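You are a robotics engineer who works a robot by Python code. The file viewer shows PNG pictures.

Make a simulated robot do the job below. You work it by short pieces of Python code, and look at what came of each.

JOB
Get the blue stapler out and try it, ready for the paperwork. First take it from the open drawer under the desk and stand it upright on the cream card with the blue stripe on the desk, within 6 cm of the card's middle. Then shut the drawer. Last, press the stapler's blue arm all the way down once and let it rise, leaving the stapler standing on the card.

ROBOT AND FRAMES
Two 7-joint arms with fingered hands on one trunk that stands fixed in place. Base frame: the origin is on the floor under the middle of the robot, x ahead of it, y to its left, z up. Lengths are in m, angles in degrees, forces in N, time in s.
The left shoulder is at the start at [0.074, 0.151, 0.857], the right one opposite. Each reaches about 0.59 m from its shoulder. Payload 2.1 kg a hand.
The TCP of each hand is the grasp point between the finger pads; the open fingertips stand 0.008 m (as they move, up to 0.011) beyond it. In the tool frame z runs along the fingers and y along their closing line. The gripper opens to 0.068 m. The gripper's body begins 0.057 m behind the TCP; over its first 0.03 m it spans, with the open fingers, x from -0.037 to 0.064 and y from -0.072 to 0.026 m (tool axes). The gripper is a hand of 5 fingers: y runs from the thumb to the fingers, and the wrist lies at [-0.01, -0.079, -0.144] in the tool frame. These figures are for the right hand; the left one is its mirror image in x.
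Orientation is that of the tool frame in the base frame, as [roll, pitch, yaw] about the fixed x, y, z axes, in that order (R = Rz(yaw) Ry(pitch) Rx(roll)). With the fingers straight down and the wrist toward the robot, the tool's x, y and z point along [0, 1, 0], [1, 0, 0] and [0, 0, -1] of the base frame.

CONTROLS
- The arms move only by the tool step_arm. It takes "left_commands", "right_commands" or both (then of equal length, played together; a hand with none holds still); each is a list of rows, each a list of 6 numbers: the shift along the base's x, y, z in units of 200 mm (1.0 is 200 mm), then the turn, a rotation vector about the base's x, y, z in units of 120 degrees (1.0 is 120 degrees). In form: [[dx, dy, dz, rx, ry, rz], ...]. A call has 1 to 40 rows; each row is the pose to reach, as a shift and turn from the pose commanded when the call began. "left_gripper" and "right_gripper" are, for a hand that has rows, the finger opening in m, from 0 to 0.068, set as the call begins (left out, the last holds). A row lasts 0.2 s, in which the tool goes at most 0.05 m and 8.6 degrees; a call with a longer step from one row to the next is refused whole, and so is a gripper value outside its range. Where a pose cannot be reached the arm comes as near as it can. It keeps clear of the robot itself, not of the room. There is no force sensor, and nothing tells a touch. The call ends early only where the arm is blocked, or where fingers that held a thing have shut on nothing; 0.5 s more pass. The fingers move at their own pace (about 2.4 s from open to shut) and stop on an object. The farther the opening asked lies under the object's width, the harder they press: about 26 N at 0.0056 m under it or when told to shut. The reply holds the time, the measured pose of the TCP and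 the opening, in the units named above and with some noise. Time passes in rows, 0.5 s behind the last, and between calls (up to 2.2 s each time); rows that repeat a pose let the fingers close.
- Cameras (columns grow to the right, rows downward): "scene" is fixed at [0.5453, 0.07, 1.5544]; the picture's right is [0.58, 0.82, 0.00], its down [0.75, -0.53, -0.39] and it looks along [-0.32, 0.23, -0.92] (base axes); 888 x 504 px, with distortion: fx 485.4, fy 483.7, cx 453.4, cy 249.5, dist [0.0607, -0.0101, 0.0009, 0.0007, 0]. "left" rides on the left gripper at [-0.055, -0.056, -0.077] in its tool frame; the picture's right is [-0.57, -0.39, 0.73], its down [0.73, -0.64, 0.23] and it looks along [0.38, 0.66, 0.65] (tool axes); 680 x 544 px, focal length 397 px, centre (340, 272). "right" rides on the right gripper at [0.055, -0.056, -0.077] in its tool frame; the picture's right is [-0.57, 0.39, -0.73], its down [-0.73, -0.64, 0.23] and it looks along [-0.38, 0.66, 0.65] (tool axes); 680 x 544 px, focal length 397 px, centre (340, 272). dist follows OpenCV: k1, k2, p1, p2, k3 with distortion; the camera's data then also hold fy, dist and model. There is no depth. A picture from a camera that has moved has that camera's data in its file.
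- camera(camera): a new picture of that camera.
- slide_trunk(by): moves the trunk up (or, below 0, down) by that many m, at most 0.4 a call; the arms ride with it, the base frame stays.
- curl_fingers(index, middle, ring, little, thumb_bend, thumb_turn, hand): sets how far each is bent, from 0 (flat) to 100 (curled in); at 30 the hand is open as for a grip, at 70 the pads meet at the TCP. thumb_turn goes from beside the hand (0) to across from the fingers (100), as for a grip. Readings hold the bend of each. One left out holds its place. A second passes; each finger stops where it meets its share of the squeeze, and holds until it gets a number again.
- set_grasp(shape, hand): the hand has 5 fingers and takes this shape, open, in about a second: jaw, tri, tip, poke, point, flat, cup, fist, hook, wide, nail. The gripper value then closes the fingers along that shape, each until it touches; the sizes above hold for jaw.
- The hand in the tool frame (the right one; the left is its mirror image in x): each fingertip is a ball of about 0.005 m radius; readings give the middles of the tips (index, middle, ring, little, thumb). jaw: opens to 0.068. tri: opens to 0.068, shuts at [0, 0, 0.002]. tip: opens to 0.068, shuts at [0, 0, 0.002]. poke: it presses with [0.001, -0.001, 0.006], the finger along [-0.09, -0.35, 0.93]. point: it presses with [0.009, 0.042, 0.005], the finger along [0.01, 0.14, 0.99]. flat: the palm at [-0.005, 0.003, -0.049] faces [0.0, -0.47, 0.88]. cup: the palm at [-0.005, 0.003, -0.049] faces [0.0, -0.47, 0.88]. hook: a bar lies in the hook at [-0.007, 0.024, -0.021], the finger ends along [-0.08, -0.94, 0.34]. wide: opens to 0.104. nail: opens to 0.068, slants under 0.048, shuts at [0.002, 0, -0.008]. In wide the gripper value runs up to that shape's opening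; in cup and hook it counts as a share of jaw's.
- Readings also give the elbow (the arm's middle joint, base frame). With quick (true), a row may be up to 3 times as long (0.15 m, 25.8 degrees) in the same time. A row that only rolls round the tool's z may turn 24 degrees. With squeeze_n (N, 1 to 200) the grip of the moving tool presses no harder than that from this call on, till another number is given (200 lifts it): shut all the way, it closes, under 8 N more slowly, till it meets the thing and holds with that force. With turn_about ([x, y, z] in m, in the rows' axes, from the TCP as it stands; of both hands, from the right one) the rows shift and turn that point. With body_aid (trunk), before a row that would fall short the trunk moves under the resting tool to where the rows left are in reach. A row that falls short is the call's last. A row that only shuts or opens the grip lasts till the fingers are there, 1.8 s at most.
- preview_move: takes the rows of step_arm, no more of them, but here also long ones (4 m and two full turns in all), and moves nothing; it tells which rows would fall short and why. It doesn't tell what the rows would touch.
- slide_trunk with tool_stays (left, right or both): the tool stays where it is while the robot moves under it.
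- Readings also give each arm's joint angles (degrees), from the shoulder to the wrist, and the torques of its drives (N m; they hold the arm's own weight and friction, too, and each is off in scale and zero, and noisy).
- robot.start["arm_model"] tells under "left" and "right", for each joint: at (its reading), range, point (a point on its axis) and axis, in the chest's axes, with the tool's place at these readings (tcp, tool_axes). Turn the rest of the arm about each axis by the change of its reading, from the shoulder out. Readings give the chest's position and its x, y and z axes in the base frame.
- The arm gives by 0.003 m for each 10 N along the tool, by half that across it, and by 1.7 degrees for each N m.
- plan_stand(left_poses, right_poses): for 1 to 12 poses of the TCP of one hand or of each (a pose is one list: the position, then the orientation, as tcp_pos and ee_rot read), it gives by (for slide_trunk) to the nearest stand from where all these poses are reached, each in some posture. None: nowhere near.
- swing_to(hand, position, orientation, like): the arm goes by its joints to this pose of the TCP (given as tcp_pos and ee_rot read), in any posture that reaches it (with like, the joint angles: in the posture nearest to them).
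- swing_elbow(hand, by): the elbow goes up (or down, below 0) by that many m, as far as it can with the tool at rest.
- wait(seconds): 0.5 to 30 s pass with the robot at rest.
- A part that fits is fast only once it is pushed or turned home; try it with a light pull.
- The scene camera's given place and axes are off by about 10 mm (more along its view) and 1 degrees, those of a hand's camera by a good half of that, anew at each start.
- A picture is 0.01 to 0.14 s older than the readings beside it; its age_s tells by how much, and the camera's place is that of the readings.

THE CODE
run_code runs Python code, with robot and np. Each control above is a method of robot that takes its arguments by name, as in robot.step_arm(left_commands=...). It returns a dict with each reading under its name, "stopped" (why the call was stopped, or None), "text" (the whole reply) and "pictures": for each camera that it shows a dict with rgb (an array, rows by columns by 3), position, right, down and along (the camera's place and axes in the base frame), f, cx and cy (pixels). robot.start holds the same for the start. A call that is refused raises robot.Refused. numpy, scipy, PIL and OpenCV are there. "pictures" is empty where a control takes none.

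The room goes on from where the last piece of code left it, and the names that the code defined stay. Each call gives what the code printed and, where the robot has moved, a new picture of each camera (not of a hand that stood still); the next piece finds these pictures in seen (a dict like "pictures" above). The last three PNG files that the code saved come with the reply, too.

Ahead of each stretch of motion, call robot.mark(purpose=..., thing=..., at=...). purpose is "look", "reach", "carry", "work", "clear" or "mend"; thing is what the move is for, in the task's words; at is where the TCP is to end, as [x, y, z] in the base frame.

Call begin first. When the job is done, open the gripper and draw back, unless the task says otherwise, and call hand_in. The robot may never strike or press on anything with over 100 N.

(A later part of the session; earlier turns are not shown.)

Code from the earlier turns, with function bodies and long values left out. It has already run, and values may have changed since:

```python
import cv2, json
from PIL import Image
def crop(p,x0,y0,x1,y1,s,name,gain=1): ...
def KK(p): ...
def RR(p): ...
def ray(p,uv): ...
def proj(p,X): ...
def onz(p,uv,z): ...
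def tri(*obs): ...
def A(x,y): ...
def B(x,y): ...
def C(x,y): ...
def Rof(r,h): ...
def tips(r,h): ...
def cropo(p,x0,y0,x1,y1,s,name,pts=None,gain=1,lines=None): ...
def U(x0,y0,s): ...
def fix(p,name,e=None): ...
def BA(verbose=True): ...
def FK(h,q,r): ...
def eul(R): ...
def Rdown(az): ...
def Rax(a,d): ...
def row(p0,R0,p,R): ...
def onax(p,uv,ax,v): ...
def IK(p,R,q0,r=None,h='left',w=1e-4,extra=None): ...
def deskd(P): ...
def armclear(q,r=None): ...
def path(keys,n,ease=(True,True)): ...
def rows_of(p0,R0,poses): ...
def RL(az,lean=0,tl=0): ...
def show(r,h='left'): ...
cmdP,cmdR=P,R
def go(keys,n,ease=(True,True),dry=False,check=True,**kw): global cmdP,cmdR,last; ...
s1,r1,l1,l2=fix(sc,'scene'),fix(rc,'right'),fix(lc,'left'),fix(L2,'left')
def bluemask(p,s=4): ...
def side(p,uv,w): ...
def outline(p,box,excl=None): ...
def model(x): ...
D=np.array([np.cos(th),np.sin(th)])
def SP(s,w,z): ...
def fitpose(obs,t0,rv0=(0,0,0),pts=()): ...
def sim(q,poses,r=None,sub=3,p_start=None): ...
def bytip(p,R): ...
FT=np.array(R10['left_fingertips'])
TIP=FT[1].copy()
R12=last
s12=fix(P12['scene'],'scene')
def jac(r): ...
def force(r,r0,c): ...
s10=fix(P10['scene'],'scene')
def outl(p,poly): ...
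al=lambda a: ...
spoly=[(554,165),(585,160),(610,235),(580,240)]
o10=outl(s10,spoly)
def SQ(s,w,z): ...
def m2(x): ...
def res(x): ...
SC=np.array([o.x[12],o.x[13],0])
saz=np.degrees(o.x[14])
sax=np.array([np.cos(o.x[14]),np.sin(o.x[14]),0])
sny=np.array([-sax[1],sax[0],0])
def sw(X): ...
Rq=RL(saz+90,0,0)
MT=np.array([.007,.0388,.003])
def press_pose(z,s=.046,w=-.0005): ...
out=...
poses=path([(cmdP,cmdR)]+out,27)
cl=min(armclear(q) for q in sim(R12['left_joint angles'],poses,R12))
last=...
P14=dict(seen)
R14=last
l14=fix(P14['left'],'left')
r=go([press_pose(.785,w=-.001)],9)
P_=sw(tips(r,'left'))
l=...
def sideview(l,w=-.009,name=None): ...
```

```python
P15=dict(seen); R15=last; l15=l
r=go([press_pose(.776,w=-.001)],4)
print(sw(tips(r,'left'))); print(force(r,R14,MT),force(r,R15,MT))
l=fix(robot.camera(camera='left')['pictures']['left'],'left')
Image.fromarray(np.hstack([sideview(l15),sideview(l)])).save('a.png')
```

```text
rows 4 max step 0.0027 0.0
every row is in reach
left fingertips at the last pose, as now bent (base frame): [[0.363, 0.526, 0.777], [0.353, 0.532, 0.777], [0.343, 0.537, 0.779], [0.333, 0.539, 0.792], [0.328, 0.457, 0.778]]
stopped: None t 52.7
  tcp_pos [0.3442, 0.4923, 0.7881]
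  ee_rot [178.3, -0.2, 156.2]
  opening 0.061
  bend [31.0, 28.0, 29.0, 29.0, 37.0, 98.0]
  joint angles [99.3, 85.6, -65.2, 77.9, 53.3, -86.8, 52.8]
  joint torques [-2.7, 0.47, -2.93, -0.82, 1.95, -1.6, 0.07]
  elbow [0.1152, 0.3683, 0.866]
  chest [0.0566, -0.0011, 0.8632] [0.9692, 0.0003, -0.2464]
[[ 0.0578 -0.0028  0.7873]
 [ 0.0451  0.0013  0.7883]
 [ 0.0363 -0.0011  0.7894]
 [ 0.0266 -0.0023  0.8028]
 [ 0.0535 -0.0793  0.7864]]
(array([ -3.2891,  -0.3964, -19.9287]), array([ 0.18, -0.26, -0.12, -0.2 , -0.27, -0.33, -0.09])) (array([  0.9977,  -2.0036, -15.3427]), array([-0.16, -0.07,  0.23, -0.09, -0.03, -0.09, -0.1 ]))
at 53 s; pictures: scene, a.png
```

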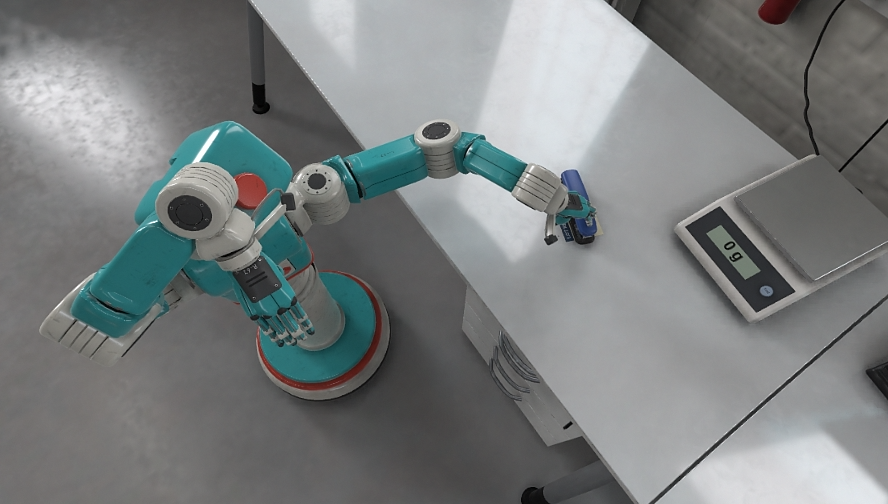

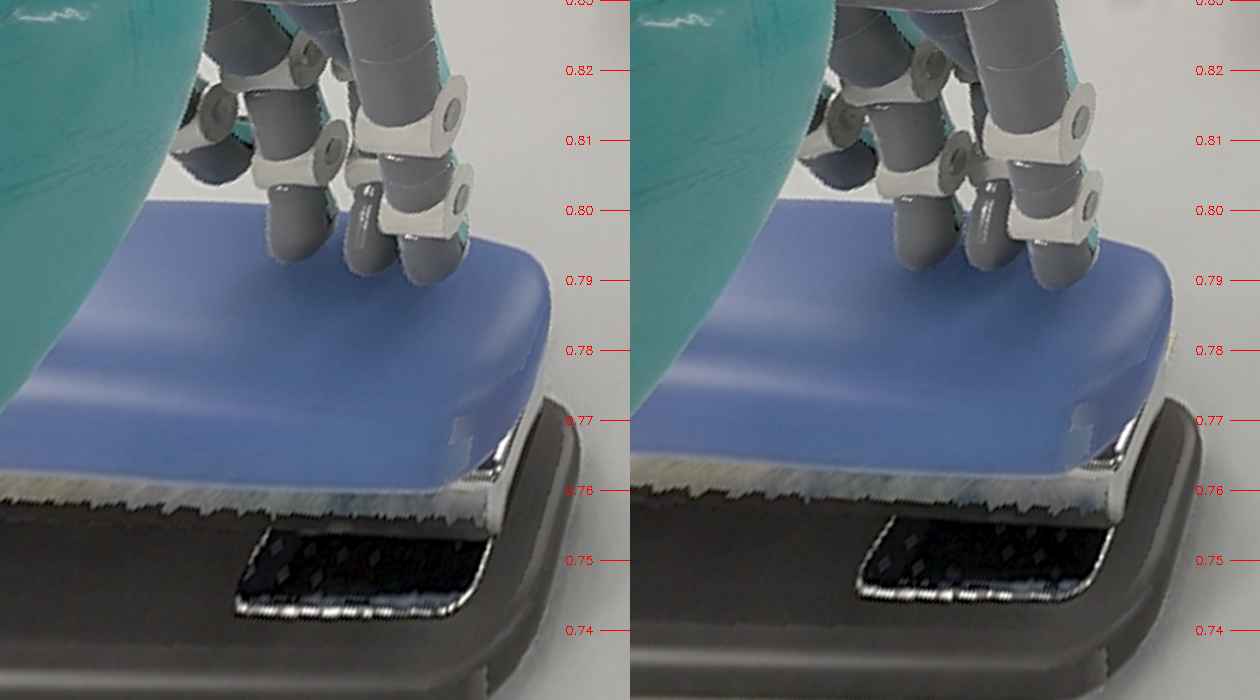

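```python
R16=last; l16=l
r=go([press_pose(.767,w=-.001)],4)
print(sw(tips(r,'left'))); print(force(r,R14,MT),force(r,R16,MT))
l=fix(robot.camera(camera='left')['pictures']['left'],'left')
Image.fromarray(np.hstack([sideview(l16),sideview(l)])).save('a.png')
Image.fromarray(np.hstack([cropo(k,290,200,460,370,4,None,gain=1.5) for k in (l16,l)])).save('b.png')
```

```text
rows 4 max step 0.0027 0.0
every row is in reach
left fingertips at the last pose, as now bent (base frame): [[0.363, 0.526, 0.768], [0.353, 0.533, 0.768], [0.343, 0.536, 0.77], [0.333, 0.539, 0.783], [0.328, 0.457, 0.769]]
stopped: None t 56.8
  tcp_pos [0.3427, 0.4922, 0.786]
  ee_rot [176.5, -0.5, 156.2]
  opening 0.0606
  bend [31.0, 28.0, 29.0, 29.0, 37.0, 98.0]
  joint angles [98.0, 86.2, -65.8, 78.6, 52.4, -84.7, 54.1]
  joint torques [-7.92, 0.03, -7.69, -2.12, 3.95, -2.66, 0.05]
  elbow [0.1133, 0.3645, 0.8634]
  chest [0.0545, -0.0031, 0.8631] [0.9698, 0.0011, -0.2439]
[[ 0.0564 -0.0035  0.7864]
 [ 0.0458 -0.0004  0.7879]
 [ 0.0343  0.0007  0.789 ]
 [ 0.0254 -0.0034  0.8021]
 [ 0.0521 -0.08    0.7831]]
(array([ -2.6462,   1.7423, -38.64  ]), array([ 0.21, -0.4 , -0.16, -0.2 , -0.54, -0.56, -0.11])) (array([  0.7953,   1.7483, -19.0144]), array([-0.02, -0.15,  0.01, -0.02, -0.29, -0.23, -0.01]))
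at 57 s; pictures: scene, a.png, b.png
```

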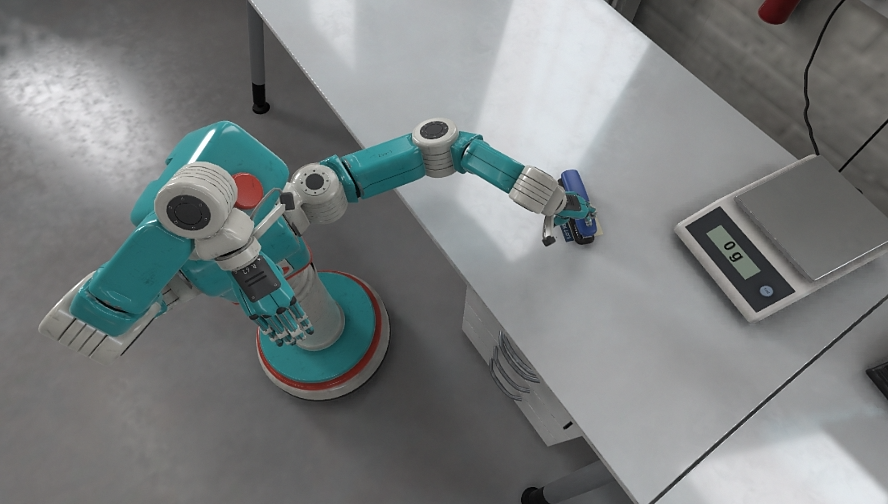

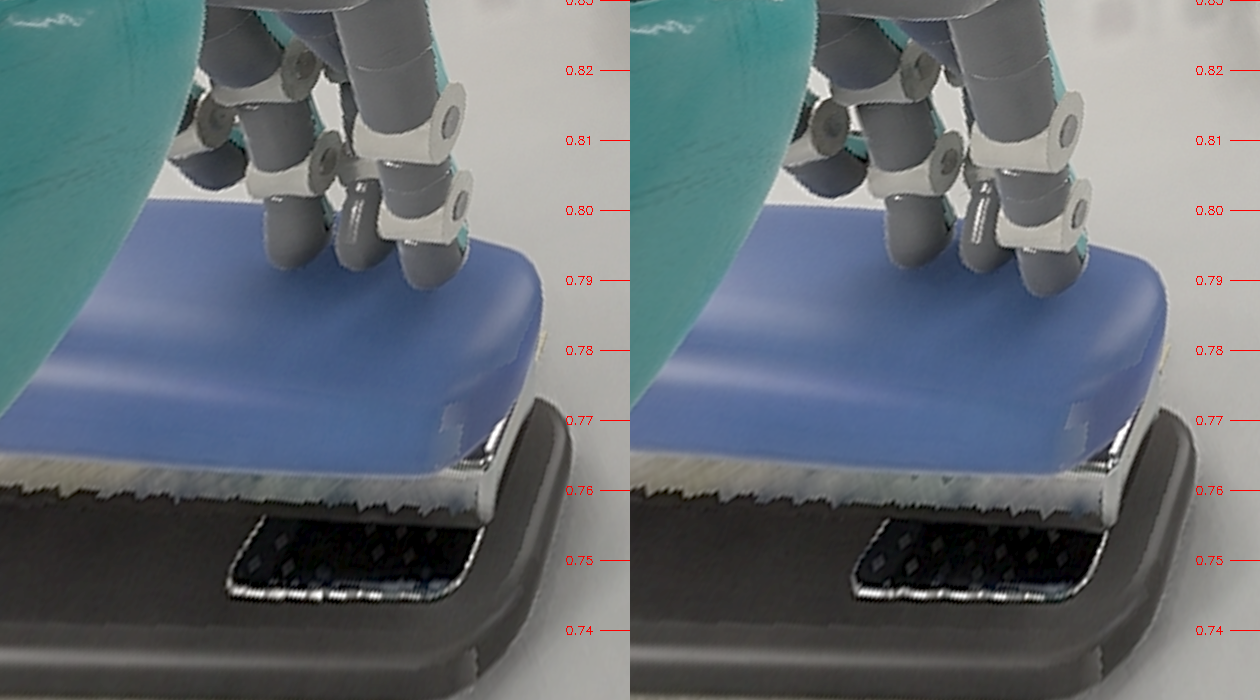

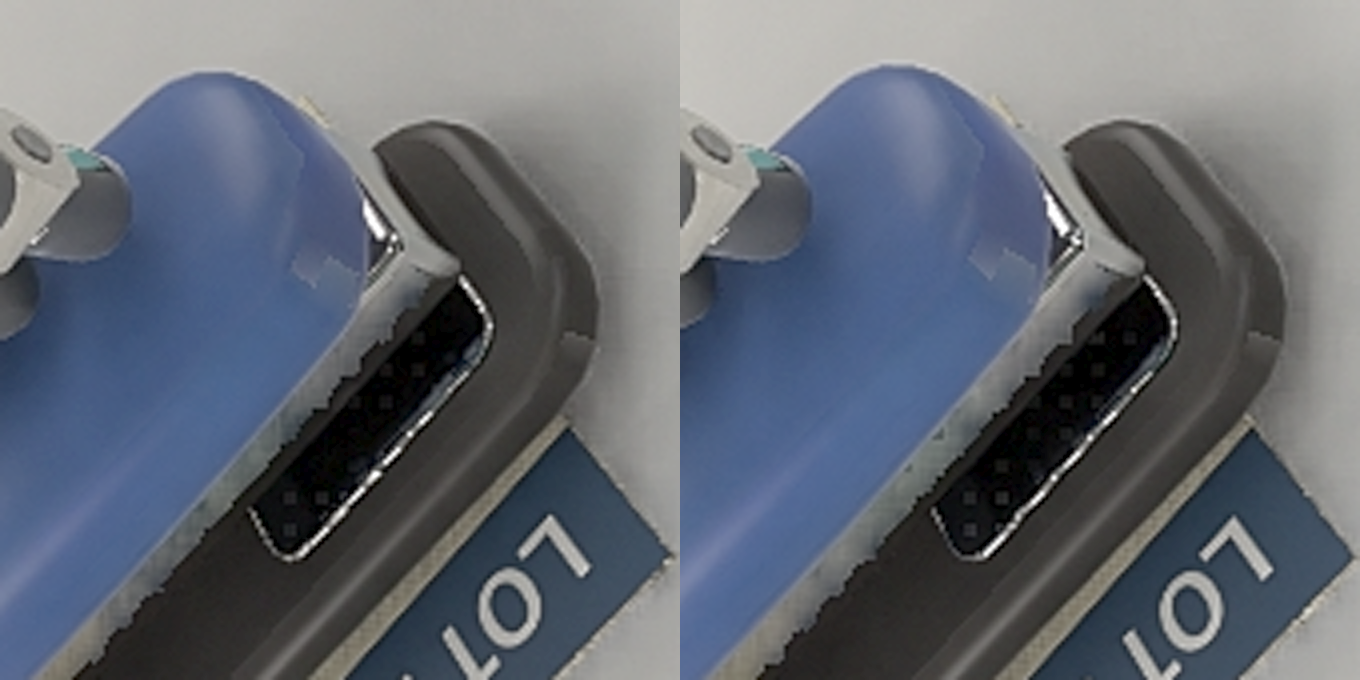

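```python
END=np.array([.33,.39,.885])
robot.mark(purpose='clear',thing="stapler's blue arm",at=END.tolist())
poses=[press_pose(z,w=-.001) for z in (.772,.779,.786,.793,.800,.808,.818)]
poses+=path([poses[-1],(press_pose(.85)[0]+[-.002,-.012,0],Rq),(END,RL(58,0,0))],8,ease=(False,True))
rows=rows_of(cmdP,cmdR,poses); pv=robot.preview_move(left_commands=rows)['text']; print(pv)
if 'every row' in pv:
    r=robot.step_arm(left_commands=rows,left_gripper=0.068); show(r); last=r; cmdP,cmdR=poses[-1]
    sE=fix(robot.camera(camera='scene')['pictures']['scene'],'scene')
    Image.fromarray(np.hstack([cropo(k,540,160,615,255,7,None,gain=1.5) for k in (s1,s10,sE)])).save('a.png')
    Image.fromarray(np.hstack([cropo(k,450,280,600,460,4,None,gain=1.5) for k in (s12,sE)])).save('b.png')
    oE=outl(sE,spoly); print('outline change px',np.abs((oE@D).max(0)-(o10@D).max(0)).max())
```

```text
rows 15 max step 0.0212 1.6
every row is in reach
left fingertips at the last pose, as now bent (base frame): [[0.354, 0.421, 0.899], [0.344, 0.426, 0.897], [0.333, 0.43, 0.901], [0.325, 0.435, 0.913], [0.312, 0.362, 0.895]]
stopped: None t 61.8
  tcp_pos [0.3304, 0.3918, 0.9003]
  ee_rot [176.8, -0.7, 147.8]
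  opening 0.0628
  bend [30.0, 30.0, 30.0, 30.0, 34.0, 98.0]
  joint angles [143.3, 77.9, -85.5, 96.0, 59.8, -116.0, 55.4]
  joint torques [2.37, -2.35, 2.35, -0.09, -0.1, 0.2, -0.01]
  elbow [0.125, 0.3558, 0.9037]
  chest [0.0586, 0.0008, 0.8618] [0.9687, -0.0005, -0.2484]
outline change px 1.1204949013902024
at 62 s; pictures: scene, right, left, a.png, b.png
```

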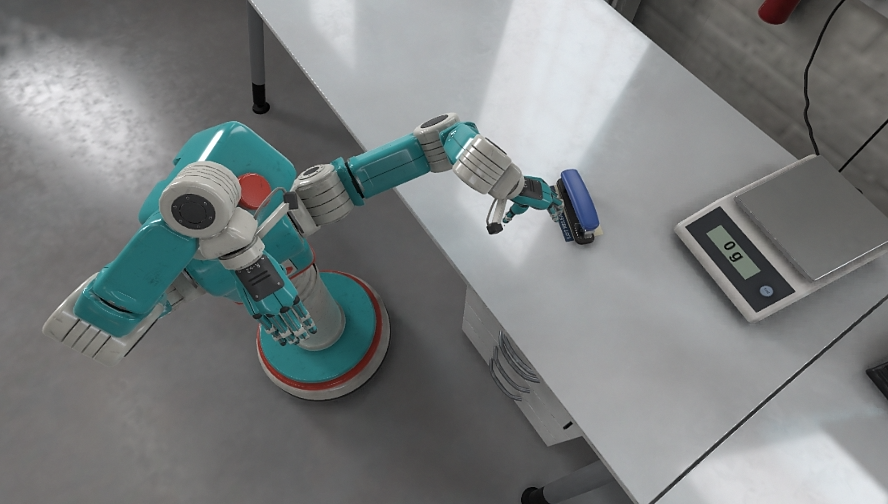

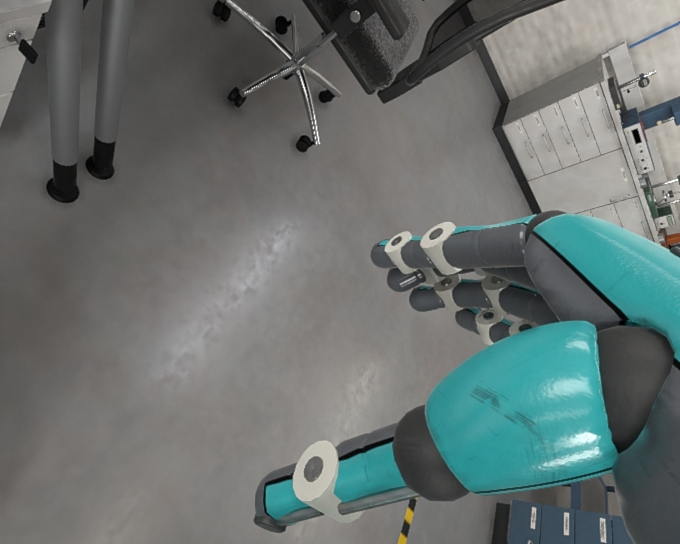

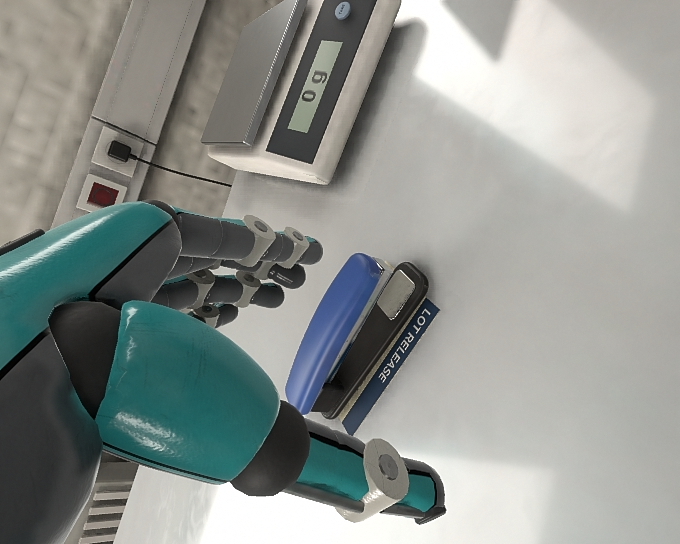

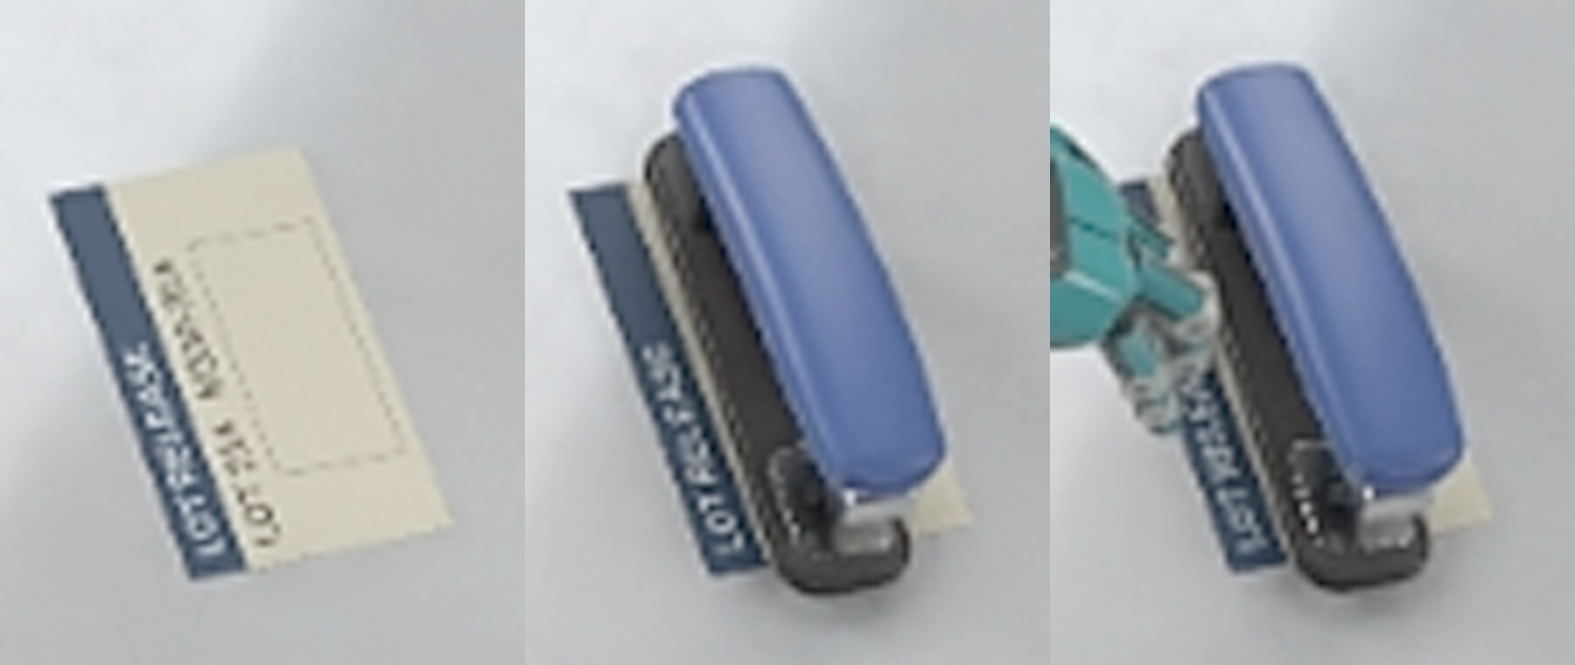

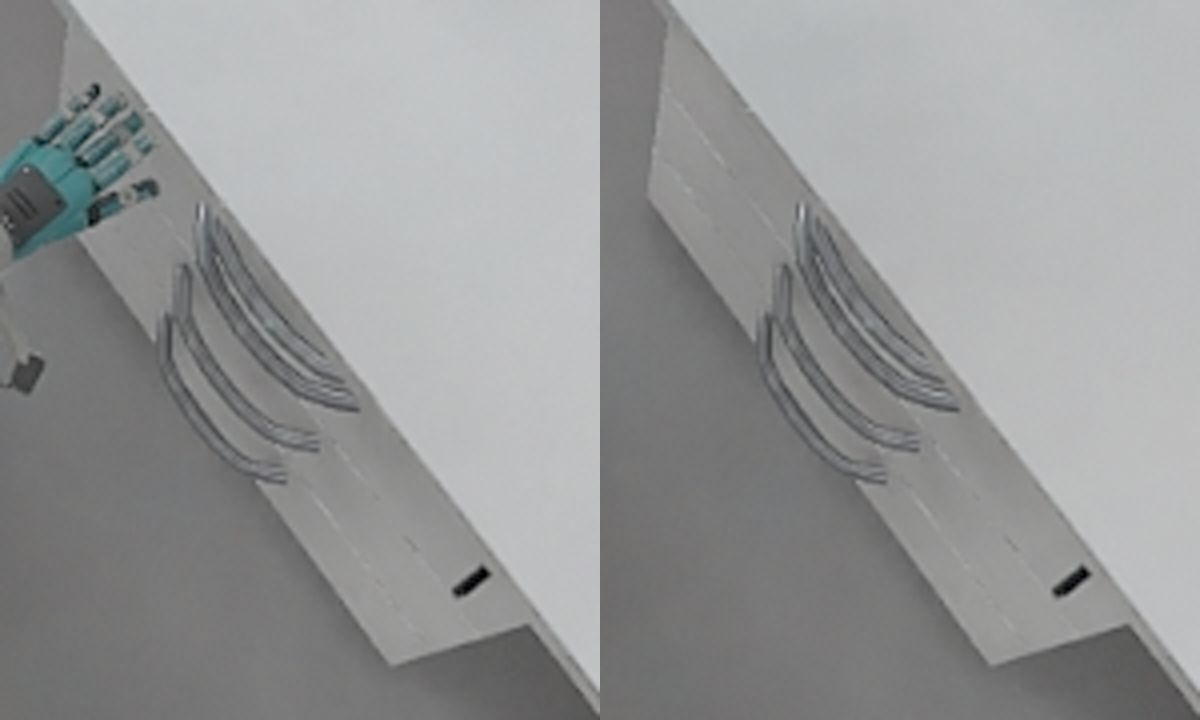

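Request:
hand_in()

```text
Handed in.
```

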